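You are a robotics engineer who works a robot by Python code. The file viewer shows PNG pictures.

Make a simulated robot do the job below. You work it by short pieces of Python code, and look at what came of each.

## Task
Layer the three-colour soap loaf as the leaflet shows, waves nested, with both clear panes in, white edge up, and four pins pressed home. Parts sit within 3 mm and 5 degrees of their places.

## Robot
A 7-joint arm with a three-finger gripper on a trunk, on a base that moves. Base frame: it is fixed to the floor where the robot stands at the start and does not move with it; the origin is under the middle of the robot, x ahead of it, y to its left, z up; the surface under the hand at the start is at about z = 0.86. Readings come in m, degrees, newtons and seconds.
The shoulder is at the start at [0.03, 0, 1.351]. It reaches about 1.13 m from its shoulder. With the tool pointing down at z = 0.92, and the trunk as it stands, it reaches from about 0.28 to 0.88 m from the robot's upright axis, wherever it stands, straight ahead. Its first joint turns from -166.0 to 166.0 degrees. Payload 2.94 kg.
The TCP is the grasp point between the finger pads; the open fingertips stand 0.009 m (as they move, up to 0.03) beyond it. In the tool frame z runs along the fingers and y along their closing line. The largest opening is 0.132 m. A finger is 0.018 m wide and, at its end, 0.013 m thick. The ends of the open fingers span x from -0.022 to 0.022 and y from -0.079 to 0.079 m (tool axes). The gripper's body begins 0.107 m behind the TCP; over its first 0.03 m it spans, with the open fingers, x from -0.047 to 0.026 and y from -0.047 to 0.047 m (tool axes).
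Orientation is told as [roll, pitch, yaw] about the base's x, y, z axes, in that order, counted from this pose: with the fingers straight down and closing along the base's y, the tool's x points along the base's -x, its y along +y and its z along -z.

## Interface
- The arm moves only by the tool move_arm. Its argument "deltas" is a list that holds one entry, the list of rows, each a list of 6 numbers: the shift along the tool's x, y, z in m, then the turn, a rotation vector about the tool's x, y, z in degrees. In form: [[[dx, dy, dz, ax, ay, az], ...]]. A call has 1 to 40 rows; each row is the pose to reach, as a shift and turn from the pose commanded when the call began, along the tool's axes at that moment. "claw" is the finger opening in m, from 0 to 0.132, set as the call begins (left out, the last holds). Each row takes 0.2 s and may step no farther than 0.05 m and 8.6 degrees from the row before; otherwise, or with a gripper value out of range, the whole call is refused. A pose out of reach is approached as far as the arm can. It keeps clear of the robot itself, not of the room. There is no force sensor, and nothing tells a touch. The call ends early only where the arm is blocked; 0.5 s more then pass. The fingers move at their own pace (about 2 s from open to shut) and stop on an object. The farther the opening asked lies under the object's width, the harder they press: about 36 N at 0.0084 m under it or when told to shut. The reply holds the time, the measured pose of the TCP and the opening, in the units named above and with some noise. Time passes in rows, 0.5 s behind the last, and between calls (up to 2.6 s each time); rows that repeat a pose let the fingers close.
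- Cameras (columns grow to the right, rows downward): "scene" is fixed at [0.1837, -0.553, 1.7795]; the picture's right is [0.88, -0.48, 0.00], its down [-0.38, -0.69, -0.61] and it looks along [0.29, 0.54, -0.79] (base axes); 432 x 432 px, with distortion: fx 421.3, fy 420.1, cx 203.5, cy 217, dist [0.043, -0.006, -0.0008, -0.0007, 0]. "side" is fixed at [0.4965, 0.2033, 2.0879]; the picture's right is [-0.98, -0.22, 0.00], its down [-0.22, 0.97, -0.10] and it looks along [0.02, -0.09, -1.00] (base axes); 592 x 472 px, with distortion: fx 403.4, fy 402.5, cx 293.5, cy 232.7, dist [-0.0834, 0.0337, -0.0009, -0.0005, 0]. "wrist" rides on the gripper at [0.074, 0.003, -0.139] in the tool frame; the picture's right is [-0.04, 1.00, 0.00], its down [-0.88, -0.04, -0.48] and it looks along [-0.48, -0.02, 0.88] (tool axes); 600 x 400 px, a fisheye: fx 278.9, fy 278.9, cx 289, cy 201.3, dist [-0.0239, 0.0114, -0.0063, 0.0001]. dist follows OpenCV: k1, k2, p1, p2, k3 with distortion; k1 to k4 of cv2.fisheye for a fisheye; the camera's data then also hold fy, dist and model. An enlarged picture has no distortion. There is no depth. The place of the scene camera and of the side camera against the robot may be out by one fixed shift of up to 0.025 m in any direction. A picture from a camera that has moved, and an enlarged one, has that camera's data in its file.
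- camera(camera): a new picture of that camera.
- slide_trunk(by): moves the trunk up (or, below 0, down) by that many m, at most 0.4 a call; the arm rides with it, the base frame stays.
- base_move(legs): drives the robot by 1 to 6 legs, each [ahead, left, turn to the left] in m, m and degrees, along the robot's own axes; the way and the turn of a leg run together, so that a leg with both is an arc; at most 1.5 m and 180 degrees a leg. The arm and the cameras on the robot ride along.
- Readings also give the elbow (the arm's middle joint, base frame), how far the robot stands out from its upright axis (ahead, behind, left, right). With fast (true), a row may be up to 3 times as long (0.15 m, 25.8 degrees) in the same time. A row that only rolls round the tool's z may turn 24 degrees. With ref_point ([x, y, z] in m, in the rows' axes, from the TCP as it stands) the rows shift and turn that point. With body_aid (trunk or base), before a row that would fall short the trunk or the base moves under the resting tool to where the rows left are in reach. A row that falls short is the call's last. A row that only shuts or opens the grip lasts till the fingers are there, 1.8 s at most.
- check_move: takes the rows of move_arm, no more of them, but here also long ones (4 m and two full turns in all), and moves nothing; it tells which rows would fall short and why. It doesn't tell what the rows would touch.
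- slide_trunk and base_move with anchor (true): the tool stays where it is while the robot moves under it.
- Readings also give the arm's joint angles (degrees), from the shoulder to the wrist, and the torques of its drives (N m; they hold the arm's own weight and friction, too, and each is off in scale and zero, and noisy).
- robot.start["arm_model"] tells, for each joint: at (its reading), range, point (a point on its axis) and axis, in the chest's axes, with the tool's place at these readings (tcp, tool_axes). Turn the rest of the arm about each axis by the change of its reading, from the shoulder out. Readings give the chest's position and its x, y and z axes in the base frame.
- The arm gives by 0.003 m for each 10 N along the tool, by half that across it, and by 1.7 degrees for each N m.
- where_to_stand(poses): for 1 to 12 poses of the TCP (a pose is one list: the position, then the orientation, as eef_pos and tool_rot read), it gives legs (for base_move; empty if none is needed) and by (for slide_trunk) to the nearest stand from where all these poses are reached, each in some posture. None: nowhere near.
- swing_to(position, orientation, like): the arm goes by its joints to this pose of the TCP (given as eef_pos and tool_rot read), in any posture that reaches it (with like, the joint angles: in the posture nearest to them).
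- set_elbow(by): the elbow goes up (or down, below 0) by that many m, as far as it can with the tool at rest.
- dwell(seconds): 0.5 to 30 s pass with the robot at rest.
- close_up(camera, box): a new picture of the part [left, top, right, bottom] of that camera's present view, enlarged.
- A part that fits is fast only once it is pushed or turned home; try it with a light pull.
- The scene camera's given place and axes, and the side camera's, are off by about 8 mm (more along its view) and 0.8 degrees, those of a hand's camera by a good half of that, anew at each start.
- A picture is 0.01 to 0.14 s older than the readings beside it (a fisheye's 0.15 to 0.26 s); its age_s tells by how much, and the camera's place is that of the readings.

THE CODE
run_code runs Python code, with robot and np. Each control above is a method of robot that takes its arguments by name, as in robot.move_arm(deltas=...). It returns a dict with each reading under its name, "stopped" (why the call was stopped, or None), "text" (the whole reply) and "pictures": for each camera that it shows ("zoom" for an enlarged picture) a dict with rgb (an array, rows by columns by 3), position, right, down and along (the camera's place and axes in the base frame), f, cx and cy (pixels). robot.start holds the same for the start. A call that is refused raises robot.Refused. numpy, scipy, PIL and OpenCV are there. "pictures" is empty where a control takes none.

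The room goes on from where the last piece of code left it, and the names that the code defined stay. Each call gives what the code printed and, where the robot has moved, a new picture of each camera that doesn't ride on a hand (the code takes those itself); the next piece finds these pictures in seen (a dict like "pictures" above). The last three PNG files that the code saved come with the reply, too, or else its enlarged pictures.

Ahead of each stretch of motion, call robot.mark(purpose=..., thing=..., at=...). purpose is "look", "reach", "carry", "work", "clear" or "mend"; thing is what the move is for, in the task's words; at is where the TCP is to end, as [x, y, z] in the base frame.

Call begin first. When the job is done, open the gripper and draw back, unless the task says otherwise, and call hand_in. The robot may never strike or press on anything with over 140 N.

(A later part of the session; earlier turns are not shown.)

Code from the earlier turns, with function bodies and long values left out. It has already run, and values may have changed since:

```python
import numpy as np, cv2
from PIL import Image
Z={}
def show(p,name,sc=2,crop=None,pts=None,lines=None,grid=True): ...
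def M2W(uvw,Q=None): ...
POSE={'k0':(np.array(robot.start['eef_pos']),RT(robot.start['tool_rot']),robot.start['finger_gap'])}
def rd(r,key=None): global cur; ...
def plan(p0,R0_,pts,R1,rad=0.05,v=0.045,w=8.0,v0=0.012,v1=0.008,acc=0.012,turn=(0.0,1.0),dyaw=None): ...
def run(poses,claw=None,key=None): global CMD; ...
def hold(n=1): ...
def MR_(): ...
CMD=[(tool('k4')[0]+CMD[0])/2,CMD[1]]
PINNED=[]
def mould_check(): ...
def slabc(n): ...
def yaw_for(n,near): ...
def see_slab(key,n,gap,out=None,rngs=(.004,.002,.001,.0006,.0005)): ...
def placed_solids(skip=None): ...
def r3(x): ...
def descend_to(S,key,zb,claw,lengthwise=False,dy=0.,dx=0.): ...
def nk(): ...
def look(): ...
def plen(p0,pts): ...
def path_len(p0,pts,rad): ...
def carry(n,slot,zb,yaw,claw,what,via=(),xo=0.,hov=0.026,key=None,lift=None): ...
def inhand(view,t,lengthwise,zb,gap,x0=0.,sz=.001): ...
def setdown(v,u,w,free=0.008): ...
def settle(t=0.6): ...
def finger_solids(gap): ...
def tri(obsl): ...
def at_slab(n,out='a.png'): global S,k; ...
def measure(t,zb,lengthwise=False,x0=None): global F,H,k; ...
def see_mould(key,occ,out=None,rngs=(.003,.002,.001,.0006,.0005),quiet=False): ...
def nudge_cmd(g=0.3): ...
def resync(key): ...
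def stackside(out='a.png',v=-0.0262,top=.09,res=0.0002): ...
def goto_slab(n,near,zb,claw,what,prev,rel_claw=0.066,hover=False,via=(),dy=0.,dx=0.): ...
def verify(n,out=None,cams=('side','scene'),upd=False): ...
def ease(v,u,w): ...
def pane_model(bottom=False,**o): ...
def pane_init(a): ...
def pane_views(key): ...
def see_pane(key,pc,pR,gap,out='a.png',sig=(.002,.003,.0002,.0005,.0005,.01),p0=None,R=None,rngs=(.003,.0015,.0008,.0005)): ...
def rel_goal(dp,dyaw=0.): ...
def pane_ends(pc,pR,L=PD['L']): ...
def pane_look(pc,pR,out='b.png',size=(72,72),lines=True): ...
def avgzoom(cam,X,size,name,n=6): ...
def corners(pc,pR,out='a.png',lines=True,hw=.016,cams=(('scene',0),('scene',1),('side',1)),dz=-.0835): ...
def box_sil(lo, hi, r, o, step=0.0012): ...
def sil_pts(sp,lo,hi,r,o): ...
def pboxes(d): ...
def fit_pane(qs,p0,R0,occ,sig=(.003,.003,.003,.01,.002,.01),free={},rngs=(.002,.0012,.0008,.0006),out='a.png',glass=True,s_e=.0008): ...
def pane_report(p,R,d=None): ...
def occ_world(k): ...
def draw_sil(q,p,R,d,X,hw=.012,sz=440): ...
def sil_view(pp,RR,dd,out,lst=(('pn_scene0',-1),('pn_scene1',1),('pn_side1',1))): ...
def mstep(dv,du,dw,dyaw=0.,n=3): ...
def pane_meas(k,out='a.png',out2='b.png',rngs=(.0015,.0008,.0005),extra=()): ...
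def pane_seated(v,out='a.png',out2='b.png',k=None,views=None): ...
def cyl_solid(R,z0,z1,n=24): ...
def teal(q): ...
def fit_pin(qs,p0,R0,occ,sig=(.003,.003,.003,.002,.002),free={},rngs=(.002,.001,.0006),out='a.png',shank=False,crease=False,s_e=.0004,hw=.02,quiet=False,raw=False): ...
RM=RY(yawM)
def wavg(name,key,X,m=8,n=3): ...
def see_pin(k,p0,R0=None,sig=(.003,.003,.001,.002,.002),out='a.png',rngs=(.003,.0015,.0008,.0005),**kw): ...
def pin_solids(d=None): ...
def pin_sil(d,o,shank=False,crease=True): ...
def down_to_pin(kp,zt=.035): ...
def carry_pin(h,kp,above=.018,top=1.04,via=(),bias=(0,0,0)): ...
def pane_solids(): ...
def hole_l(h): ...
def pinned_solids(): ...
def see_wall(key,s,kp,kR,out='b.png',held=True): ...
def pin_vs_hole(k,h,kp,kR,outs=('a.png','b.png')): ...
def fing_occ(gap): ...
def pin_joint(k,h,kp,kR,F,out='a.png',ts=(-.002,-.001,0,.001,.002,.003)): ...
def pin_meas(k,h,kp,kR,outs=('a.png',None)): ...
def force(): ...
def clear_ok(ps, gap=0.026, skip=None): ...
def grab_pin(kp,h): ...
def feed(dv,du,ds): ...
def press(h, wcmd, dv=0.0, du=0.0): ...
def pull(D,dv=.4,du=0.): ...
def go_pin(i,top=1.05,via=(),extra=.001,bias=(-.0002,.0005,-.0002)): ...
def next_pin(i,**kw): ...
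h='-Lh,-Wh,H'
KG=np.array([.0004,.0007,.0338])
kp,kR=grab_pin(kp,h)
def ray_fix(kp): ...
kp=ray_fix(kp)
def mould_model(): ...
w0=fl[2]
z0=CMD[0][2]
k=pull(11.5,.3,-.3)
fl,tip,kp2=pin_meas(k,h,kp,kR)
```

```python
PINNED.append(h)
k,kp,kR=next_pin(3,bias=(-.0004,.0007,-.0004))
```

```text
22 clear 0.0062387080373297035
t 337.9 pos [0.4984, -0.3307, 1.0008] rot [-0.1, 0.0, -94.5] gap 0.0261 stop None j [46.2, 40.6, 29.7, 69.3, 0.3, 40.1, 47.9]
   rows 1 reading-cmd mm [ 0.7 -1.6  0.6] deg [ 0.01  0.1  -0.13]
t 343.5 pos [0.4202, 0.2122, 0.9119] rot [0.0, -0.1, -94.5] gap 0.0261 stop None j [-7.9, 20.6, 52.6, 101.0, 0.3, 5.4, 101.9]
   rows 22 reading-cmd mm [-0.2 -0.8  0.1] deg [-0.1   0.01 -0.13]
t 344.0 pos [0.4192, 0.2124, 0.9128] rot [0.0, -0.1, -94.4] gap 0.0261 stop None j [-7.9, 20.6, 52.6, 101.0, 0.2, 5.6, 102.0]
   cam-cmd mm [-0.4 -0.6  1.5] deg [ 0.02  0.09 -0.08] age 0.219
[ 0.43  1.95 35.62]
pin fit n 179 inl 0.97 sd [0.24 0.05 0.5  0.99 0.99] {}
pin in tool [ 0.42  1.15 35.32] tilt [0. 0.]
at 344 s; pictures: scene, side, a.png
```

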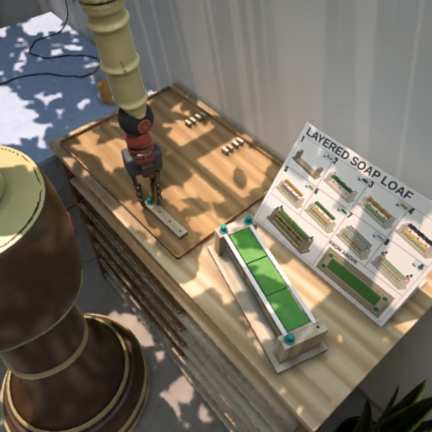

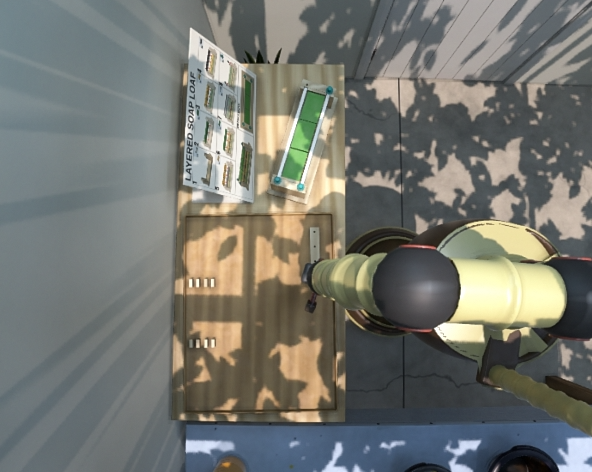

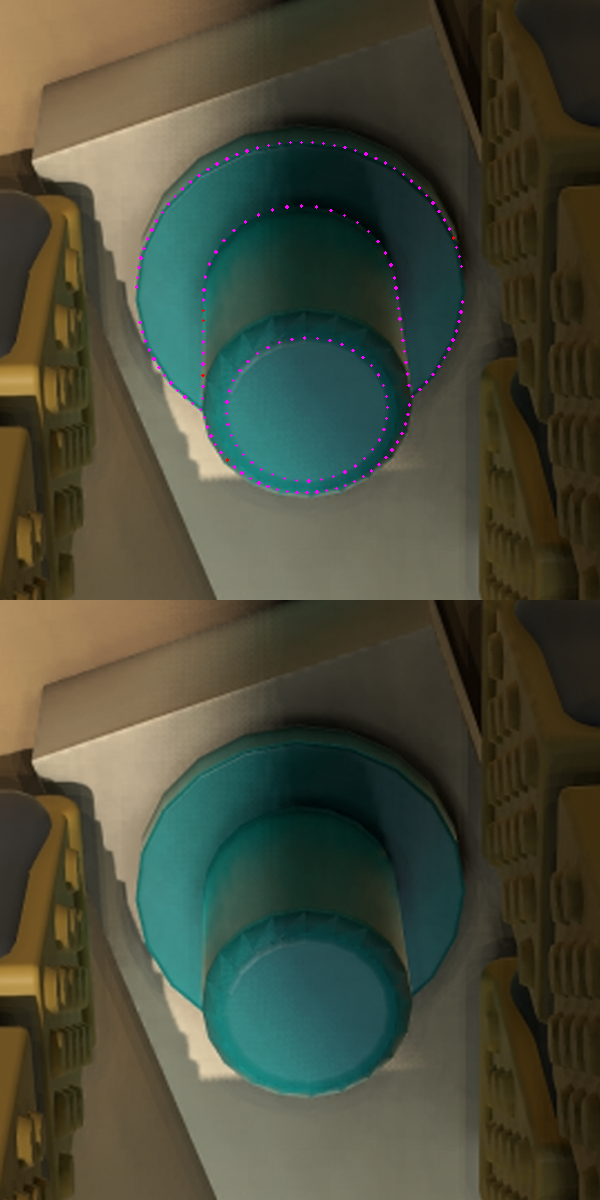

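```python
h='-Lh,Wh,H'
kp,kR=grab_pin(kp,h); k=list(POSE)[-1]
assert .0105<cur['finger_gap']<.012 and abs(kp[1]-KG[1])<.0006
kp=ray_fix(kp); print(kp*1000)
ps,g=carry_pin(h,kp,above=.0145,top=1.048,bias=(.0006,.0017,0.))
run(ps); settle(.5); k=look(); T0=np.array(cur['joint torques'])
fl,tip,kp2=pin_meas(k,h,kp,kR,outs=('a.png','b.png'))
```

```text
t 345.0 pos [0.4197, 0.212, 0.9105] rot [-0.1, -0.2, -94.5] gap 0.0113 stop None j [-8.0, 20.7, 52.6, 100.9, -0.3, 5.6, 102.6]
   rows 2 reading-cmd mm [-1.  -1.  -0.3] deg [-0.19  0.12 -0.13]
   cam-cmd mm [-0.2 -0.4  1.1] deg [-0.04  0.03  0.01] age 0.206
pin fit n 117 inl 0.98 sd [0.31 0.12 0.68 7.19 7.5 ] {}
pin in tool [ 0.01  0.93 34.07] tilt [0.12 0.08]
[ 0.2444  0.9223 33.5943]
t 351.0 pos [0.5654, -0.3335, 1.0106] rot [-0.1, -0.1, -94.4] gap 0.0113 stop None j [42.5, 47.2, 25.3, 60.6, 0.1, 46.6, 51.7]
   rows 24 reading-cmd mm [-0.5  0.5  1.2] deg [-0.09  0.11 -0.03]
t 351.5 pos [0.5654, -0.3337, 1.0105] rot [-0.1, -0.1, -94.4] gap 0.0113 stop None j [42.6, 47.2, 25.3, 60.5, 0.1, 46.7, 51.6]
   cam-cmd mm [-0.6 -1.6  1. ] deg [ 0.03  0.03 -0.11] age 0.197
pin in tool [ 0.08  0.7  33.55] tilt [0.06 0.07]
mould: d [-0.17  0.09  1.42] rot [-0.04  0.    0.04] n 295 inl 0.88 sd [0.38 0.2  0.4  1.89 1.75 2.43]
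wrist only [-0.1   0.78 14.1 ]
ray shift 0.25 scores [ 3  3  4  6  9  9 21 20 16 11  4  3  3  5  5]
pin fit n 143 inl 0.91 sd [0.07 0.12 0.16 4.78 4.68] {}
joint: flange [-0.16  0.81 14.24] tilt [-0.04 -0.05] tip [-0.16  0.82  3.24]  pin in tool [ 0.11  0.64 33.41]
at 351 s; pictures: scene, side, c.png, b.png, a.png
```

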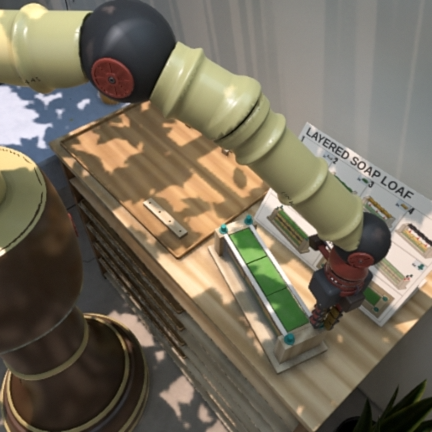

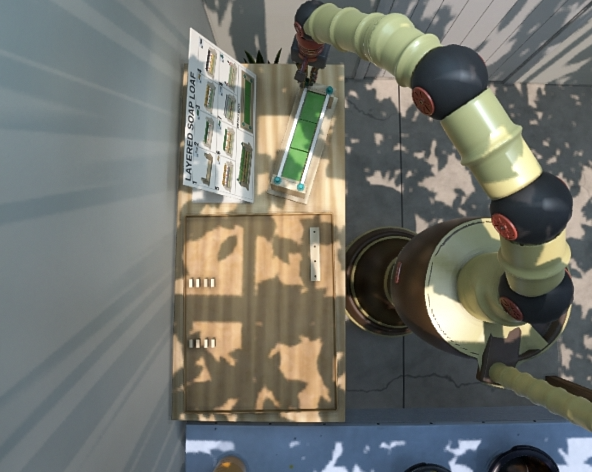

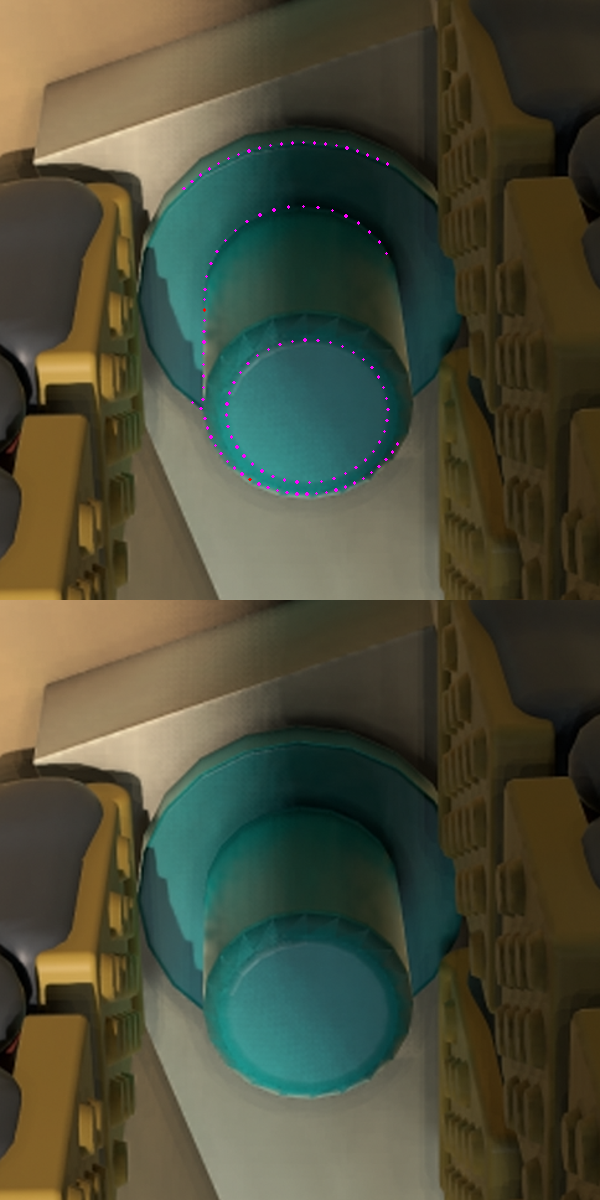

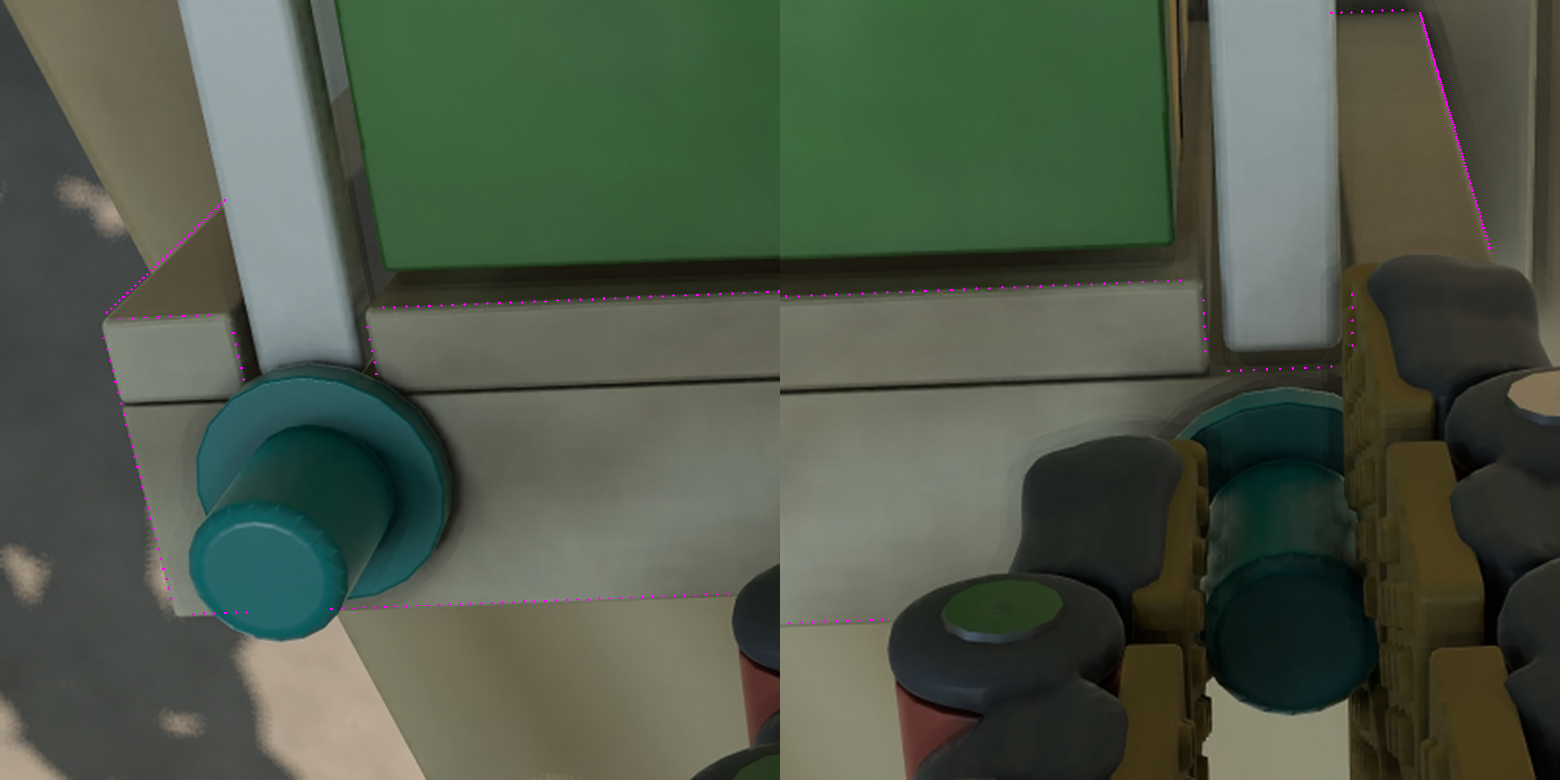

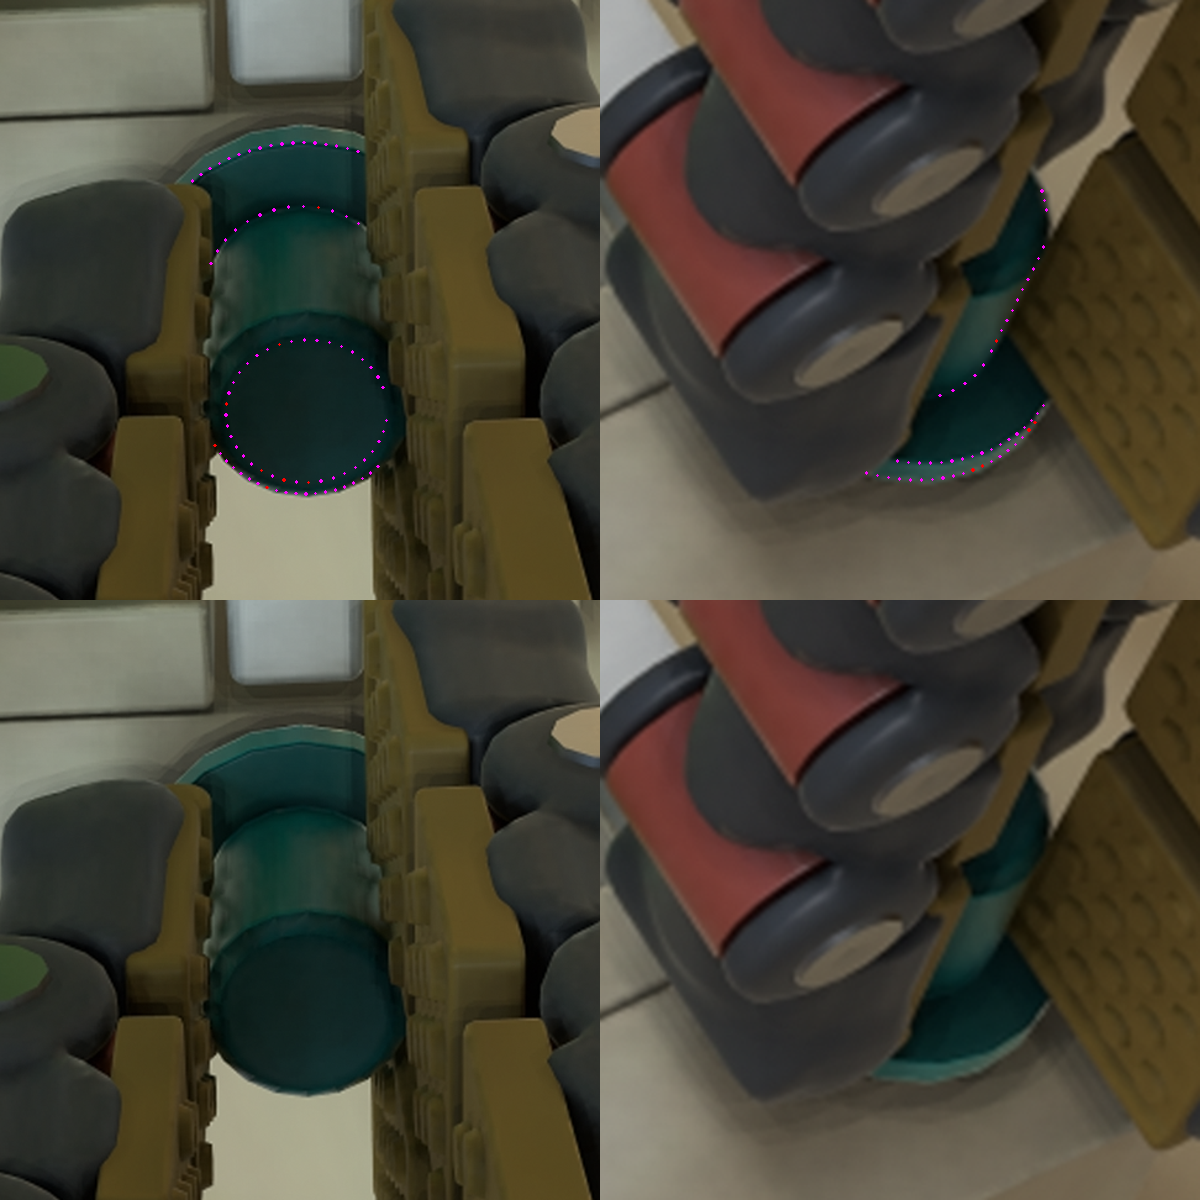

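```python
kp=kp2
run(mstep(.15,-.7,-2.8,0,2)); settle(.5); k=look(); force(); T0=np.array(cur['joint torques'])
fl,tip,kp2=pin_meas(k,h,kp,kR)
```

```text
t 352.2 pos [0.5652, -0.3359, 1.0073] rot [-0.1, -0.1, -94.4] gap 0.0113 stop None j [42.6, 47.5, 25.3, 60.3, 0.1, 46.5, 51.6]
   rows 2 reading-cmd mm [-0.8 -1.1  0.7] deg [-0.09  0.11 -0.03]
t 352.7 pos [0.5651, -0.3358, 1.0075] rot [-0.1, -0.1, -94.4] gap 0.0113 stop None j [42.6, 47.5, 25.3, 60.4, 0.1, 46.5, 51.6]
   cam-cmd mm [ 0.1 -0.2  0.4] deg [ 0.04  0.15 -0.02] age 0.203
   dtorque [-0.84  0.69 -0.79 -0.47  0.06  0.12  0.  ] force on hand (v,u,w) N [-0.6 -0.7 -0.6]
pin in tool [ 0.15  0.7  33.38] tilt [0.04 0.08]
mould: d [0.57 0.28 0.91] rot [-0.03  0.02  0.06] n 287 inl 0.81 sd [0.39 0.21 0.41 1.95 1.76 2.48]
wrist only [-0.74 -0.21 11.64]
ray shift -0.25 scores [ 4  4  6  8  9 20 20 13 15  7  4  3  3  6  5]
pin fit n 143 inl 0.92 sd [0.08 0.12 0.17 4.78 4.69] {}
joint: flange [-0.81 -0.35 11.41] tilt [-0.   -0.04] tip [-0.81 -0.34  0.41]  pin in tool [ 0.01  0.64 33.61]
at 353 s; pictures: scene, side, a.png
```

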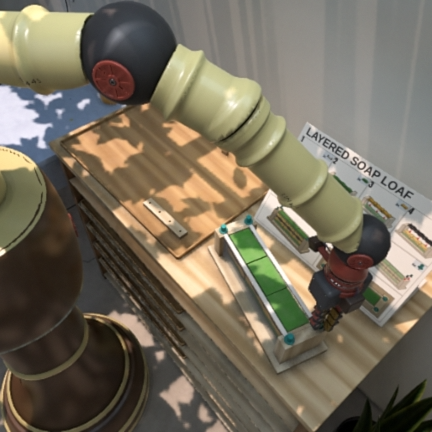

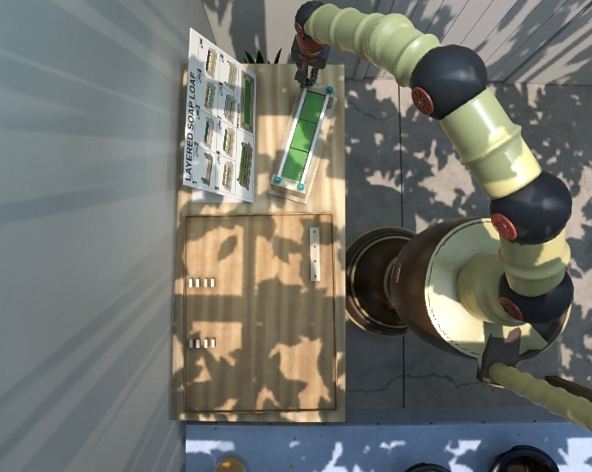

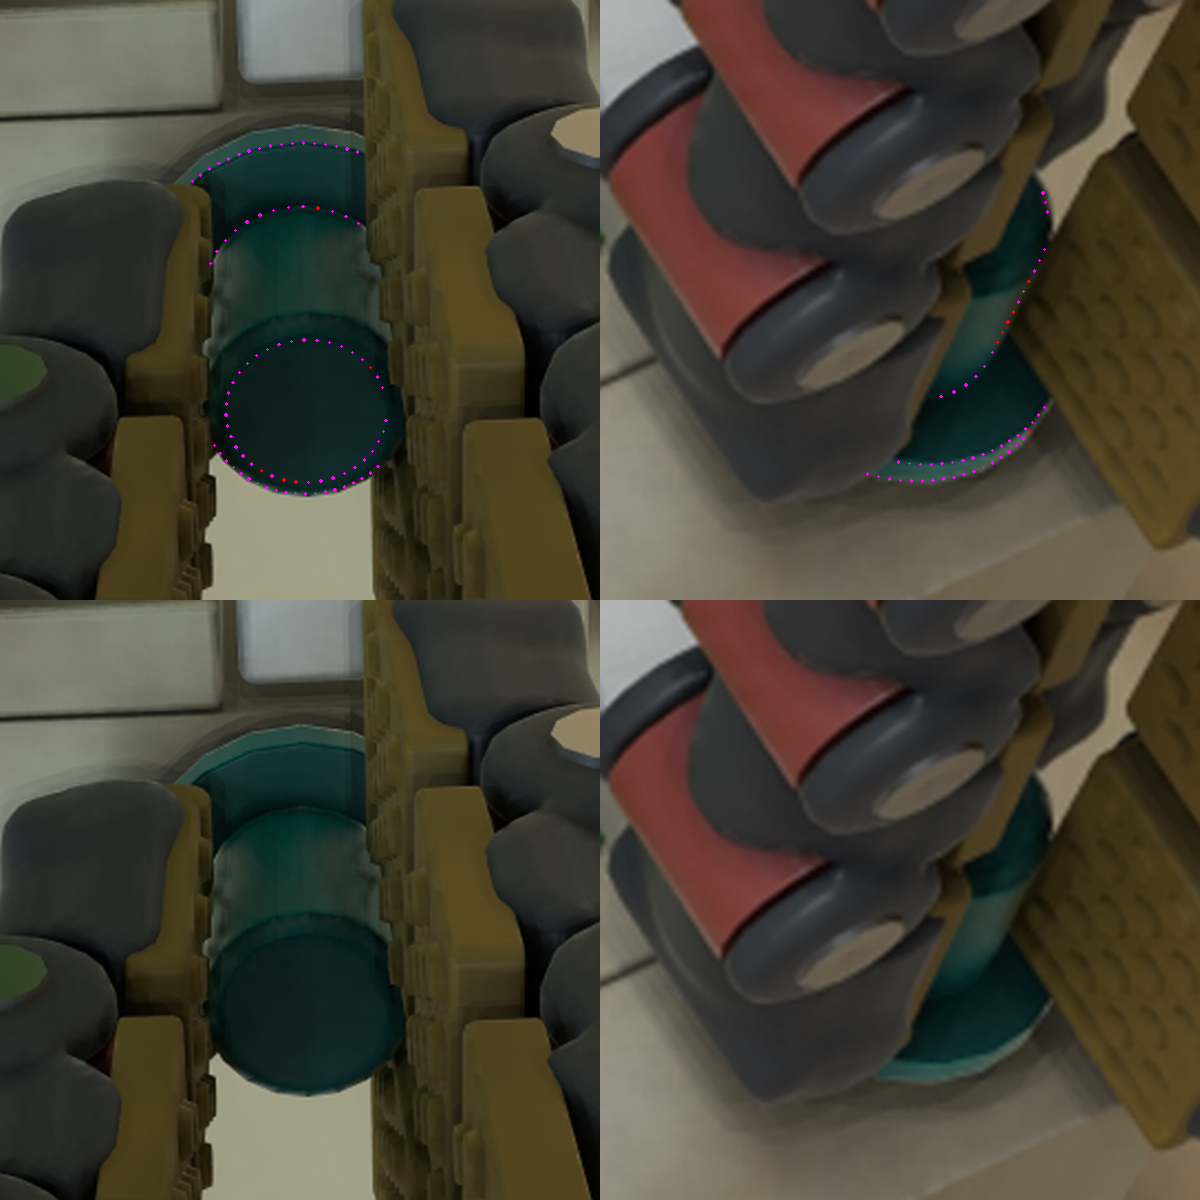

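```python
w0=fl[2]; z0=CMD[0][2]
run(feed(.65,.3,(.2,.8,1.8,3.2,4.8,6.4))); settle(.5); k=look(); force()
fl,tip,kp2=pin_meas(k,h,kp,kR)
```

```text
t 354.3 pos [0.5661, -0.3345, 1.0025] rot [-0.2, -0.1, -94.5] gap 0.0113 stop None j [42.5, 48.2, 25.2, 59.8, 0.0, 46.5, 51.8]
   rows 6 reading-cmd mm [-0.6  0.   2.3] deg [-0.08  0.21 -0.13]
t 354.8 pos [0.5662, -0.3345, 1.0025] rot [-0.2, -0.1, -94.4] gap 0.0113 stop None j [42.5, 48.3, 25.2, 59.8, -0.1, 46.6, 51.8]
   cam-cmd mm [-1.1 -1.2  2.5] deg [ 0.04  0.32 -0.13] age 0.199
   dtorque [-1.42  3.4   1.79  0.45  0.2  -0.43  0.06] force on hand (v,u,w) N [-2.4 -0.3  4.9]
pin in tool [ 0.15  0.7  33.38] tilt [0.02 0.09]
mould: d [0.15 0.53 1.42] rot [-0.03  0.01  0.05] n 272 inl 0.85 sd [0.4  0.21 0.4  1.94 1.78 2.51]
wrist only [ 0.01 -0.02  6.44]
ray shift -0.25 scores [ 4  5  7  8  9 15 21 15 16  7  4  3  3  4  6]
pin fit n 144 inl 0.92 sd [0.08 0.12 0.17 4.78 4.64] {}
joint: flange [-0.1  -0.11  6.32] tilt [0.11 0.02] tip [-0.12 -0.11 -4.68]  pin in tool [ 0.06  0.59 33.5 ]
at 355 s; pictures: scene, side, a.png
```

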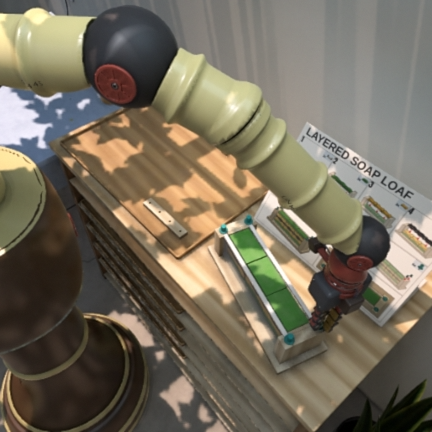

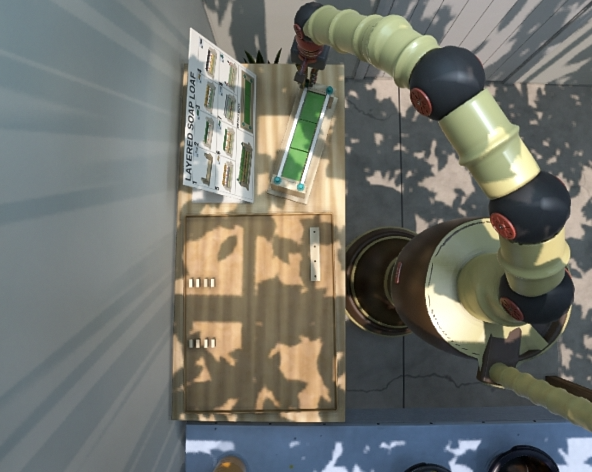

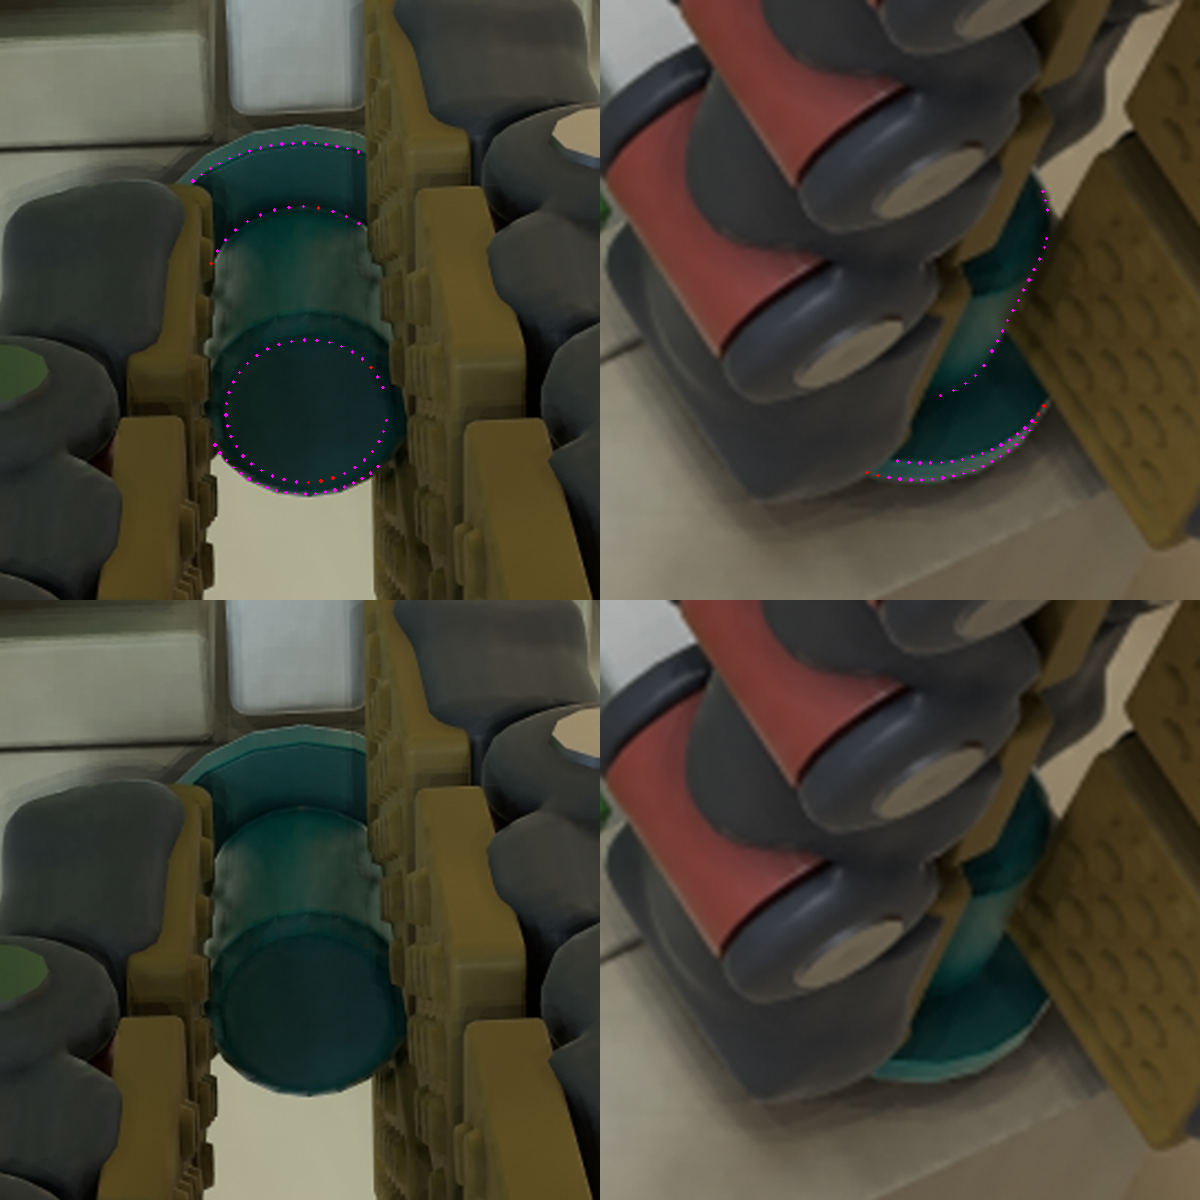

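```python
k=press(h,w0*1000-(z0-CMD[0][2])*1000+.5,-.25,0)
fl,tip,kp2=pin_meas(k,h,kp,kR)
```

```text
t 356.4 pos [0.5669, -0.3366, 0.9949] rot [-0.1, -0.1, -94.3] gap 0.0113 stop None j [42.5, 49.3, 25.1, 59.0, 0.0, 46.5, 51.8]
   rows 8 reading-cmd mm [ 0.4 -2.1  8.2] deg [-0.09  0.11  0.07]
   cam-cmd mm [-0.6 -0.9  9.6] deg [-0.03  0.15 -0.11] age 0.2
   dtorque [-0.75 12.5   8.87  3.66  0.3  -1.35 -0.02] force on hand (v,u,w) N [-4.4  2.  19.8]
pin in tool [ 0.17  0.76 33.38] tilt [-0.02  0.07]
mould: d [ 0.88 -0.37  0.37] rot [-0.02  0.01  0.06] n 263 inl 0.84 sd [0.4  0.21 0.39 1.95 1.84 2.55]
wrist only [-0.04 -0.06  0.44]
ray shift 0.00 scores [ 2  3  4 10  6 13 15 10  7  4  3  3  3  5  5]
pin fit n 141 inl 0.85 sd [0.07 0.13 0.16 4.78 4.67] {}
joint: flange [-0.14 -0.18  0.27] tilt [0.02 0.07] tip [ -0.14  -0.19 -10.73]  pin in tool [ 0.05  0.66 33.55]
at 356 s; pictures: scene, side, a.png
```

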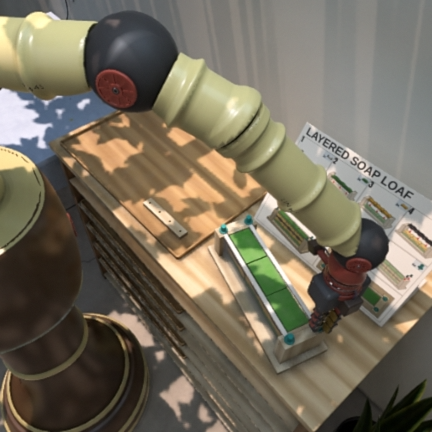

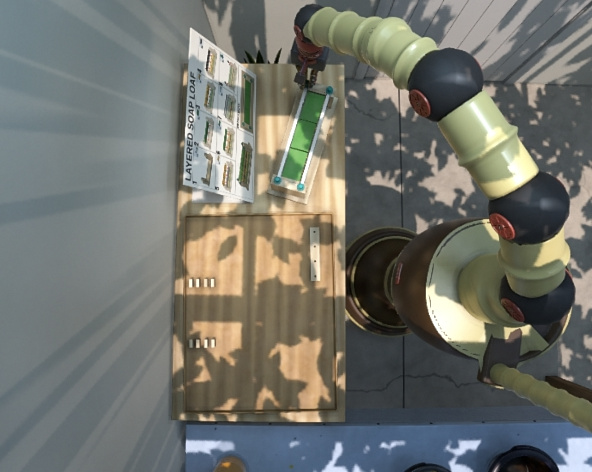

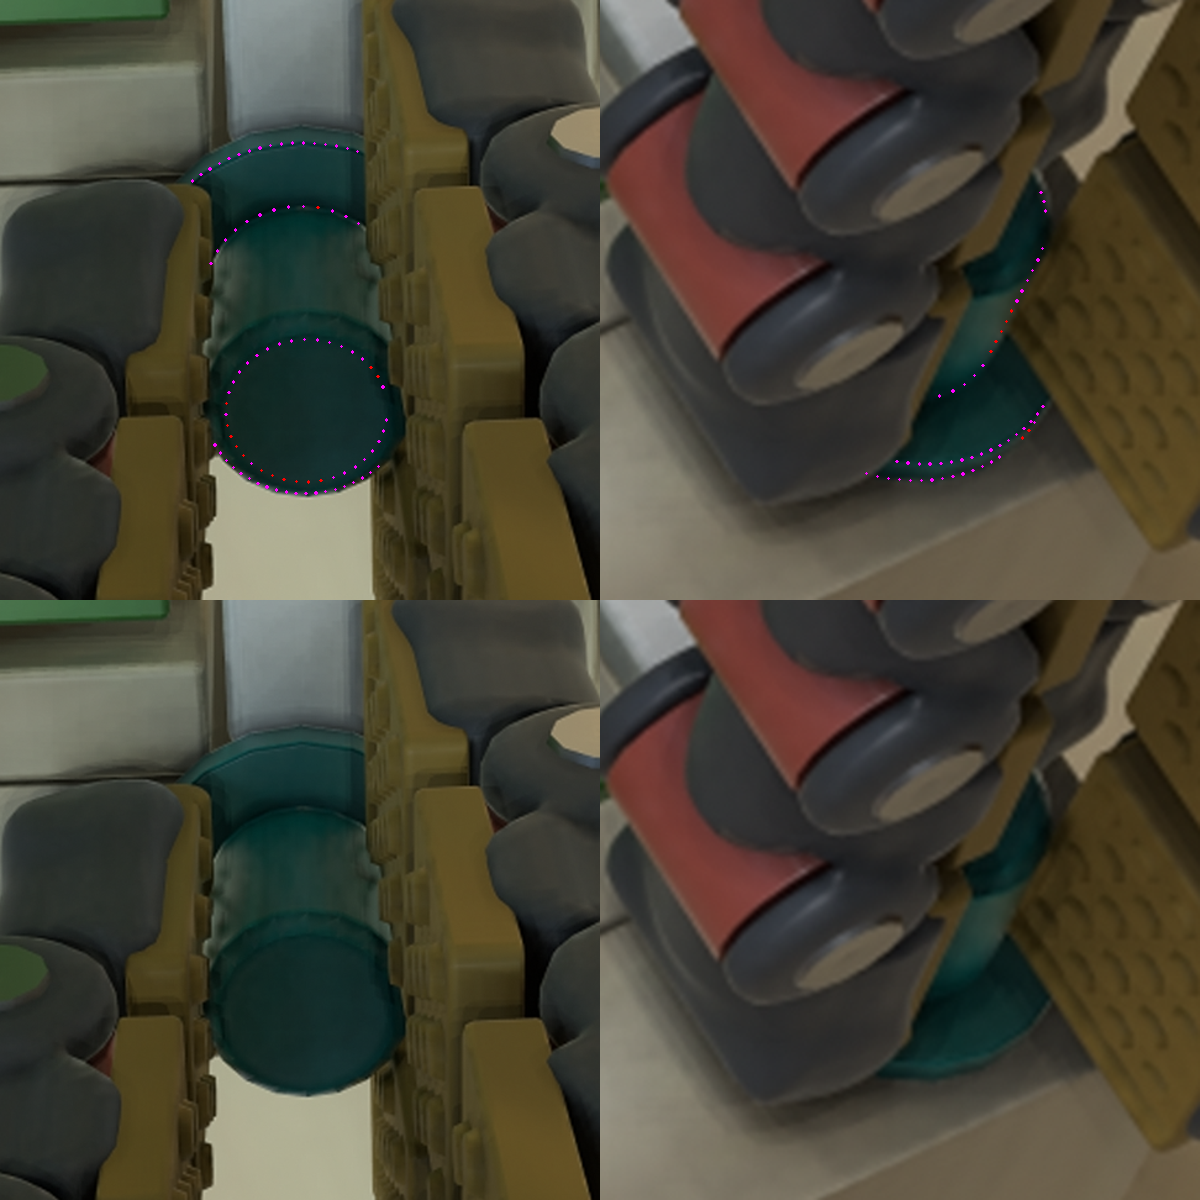

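```python
k=pull(11.7,.3,-.2)
fl,tip,kp2=pin_meas(k,h,kp,kR)
```

```text
t 357.4 pos [0.5669, -0.3366, 0.995] rot [-0.2, 0.0, -94.4] gap 0.0113 stop None j [42.5, 48.5, 25.4, 59.8, 0.0, 46.1, 51.8]
   rows 4 reading-cmd mm [ 0.2 -1.9 -3.4] deg [ 0.02  0.2  -0.03]
   cam-cmd mm [-0.9 -0.7 -2. ] deg [ 0.04  0.2  -0.12] age 0.197
   dtorque [-1.58 -3.82 -2.11 -0.89  0.14  0.4   0.05] force on hand (v,u,w) N [ 0.1 -2.3 -5.5]
pin in tool [ 0.17  0.75 33.37] tilt [ 0. -0.]
mould: d [ 0.84 -0.28  0.47] rot [-0.02  0.01  0.06] n 262 inl 0.85 sd [0.41 0.21 0.4  1.95 1.85 2.58]
wrist only [-0.05 -0.13  0.46]
ray shift 0.25 scores [ 2  3  4 10  7 11 14 10  8  4  3  3  3  5  5]
pin fit n 138 inl 0.88 sd [0.07 0.13 0.16 4.81 4.7 ] {}
joint: flange [-0.18 -0.2   0.39] tilt [ 0.15 -0.03] tip [ -0.21  -0.2  -10.61]  pin in tool [ 0.09  0.62 33.44]
at 357 s; pictures: scene, side, a.png
```

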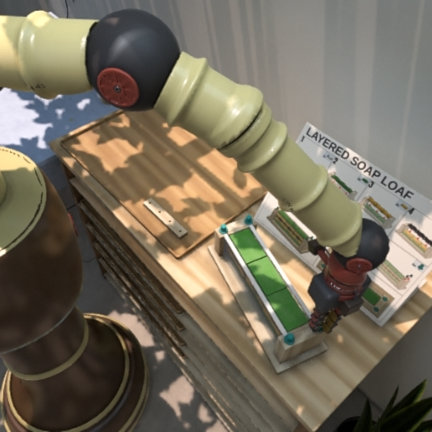

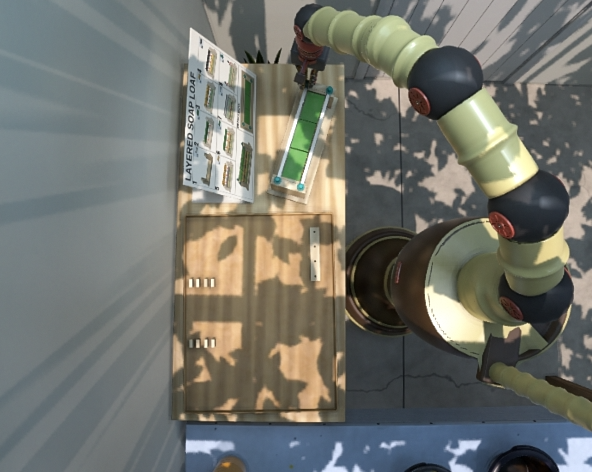

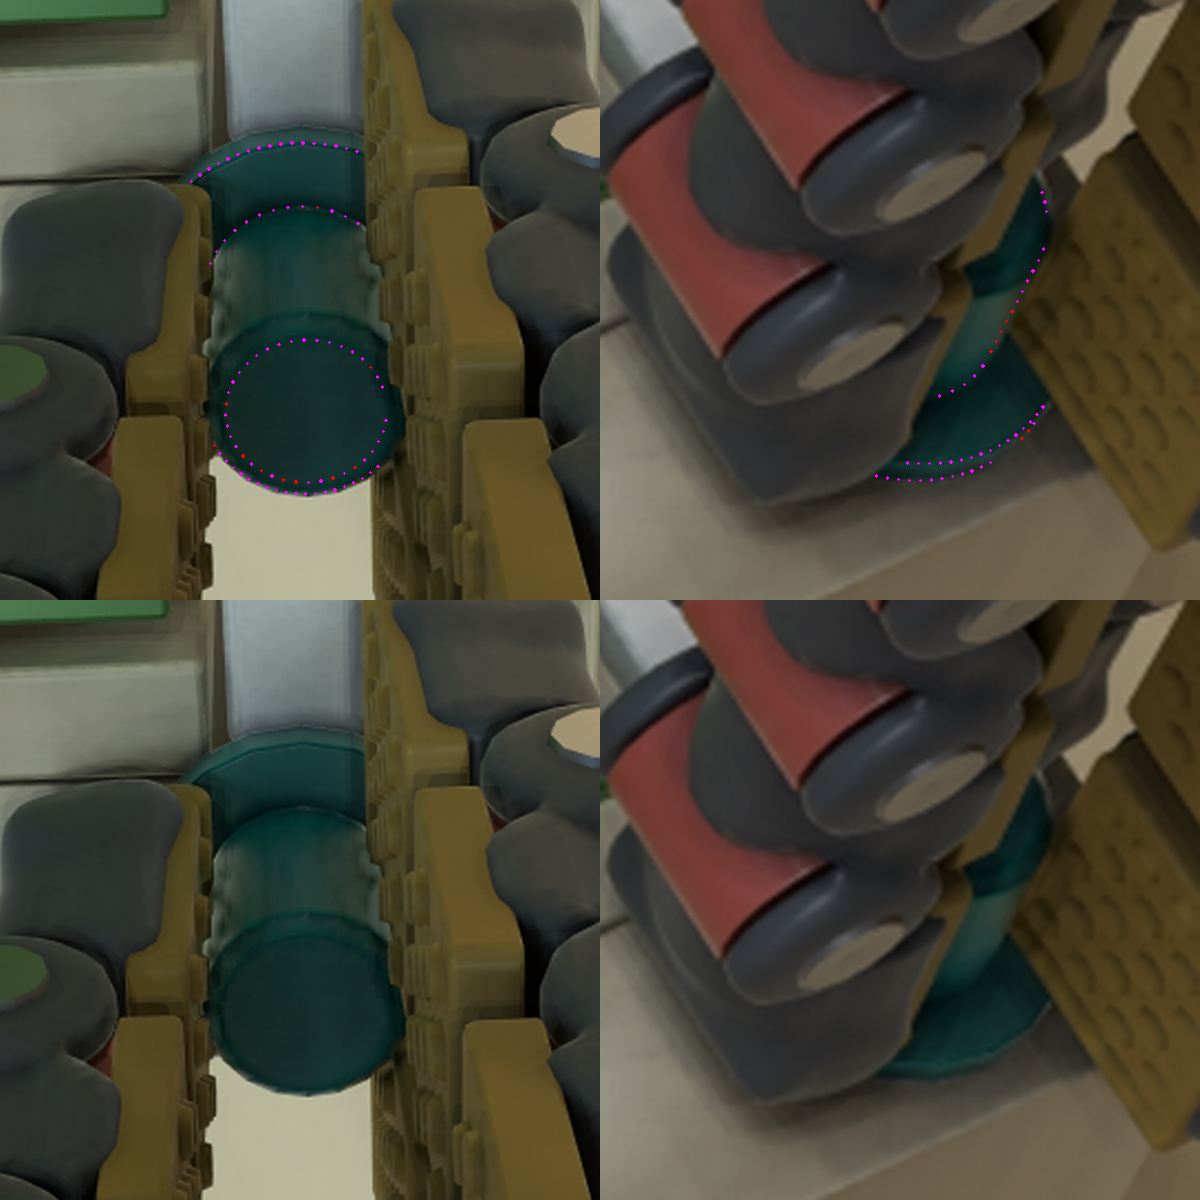

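```python
PINNED.append(h)
g=np.array([0.43,0.05,1.12]); p0=CMD[0].copy()
ps=plan(*CMD,[np.array([p0[0],p0[1],1.09]),g],RM,rad=.05,v=.042,v0=.006,v1=.005,acc=.008); print(len(ps),clear_ok(ps,gap=.026),clear_ok(ps,gap=.06))
robot.mark(purpose='clear',thing='pin',at=[float(x) for x in g])
run(hold(1),claw=.026)
run(ps,claw=.06); settle(.5); k=look()
c=M2W([0,0,.05])[0]
q=avgzoom('scene',c,(170,170),'fin_scene',4); show(q,'a.png',2.4)
q=avgzoom('side',c,(170,136),'fin_side',4); show(q,'b.png',2)
Image.fromarray(Z[k]['rgb']).resize((1200,800),Image.LANCZOS).save('c.png')
```

```text
16 0.005972335180062473 0.018058560669928718
t 358.5 pos [0.5664, -0.3348, 0.9989] rot [-0.2, -0.1, -94.4] gap 0.026 stop None j [42.5, 48.4, 25.3, 59.7, 0.0, 46.3, 51.8]
   rows 1 reading-cmd mm [-0.3 -0.1  0.5] deg [-0.08  0.21 -0.03]
t 362.7 pos [0.4283, 0.0512, 1.1199] rot [0.0, -0.1, -94.4] gap 0.06 stop None j [15.1, -1.5, 39.8, 111.6, 0.0, 29.9, 79.2]
   rows 16 reading-cmd mm [-1.7  1.2 -0.1] deg [-0.1   0.01 -0.03]
t 363.2 pos [0.4283, 0.0511, 1.1199] rot [0.0, -0.1, -94.4] gap 0.06 stop None j [15.1, -1.5, 39.8, 111.6, 0.0, 29.9, 79.2]
   cam-cmd mm [-0.5  0.5  1. ] deg [-0.05  0.13 -0.13] age 0.221
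at 363 s; pictures: scene, side, a.png, b.png, c.png
```

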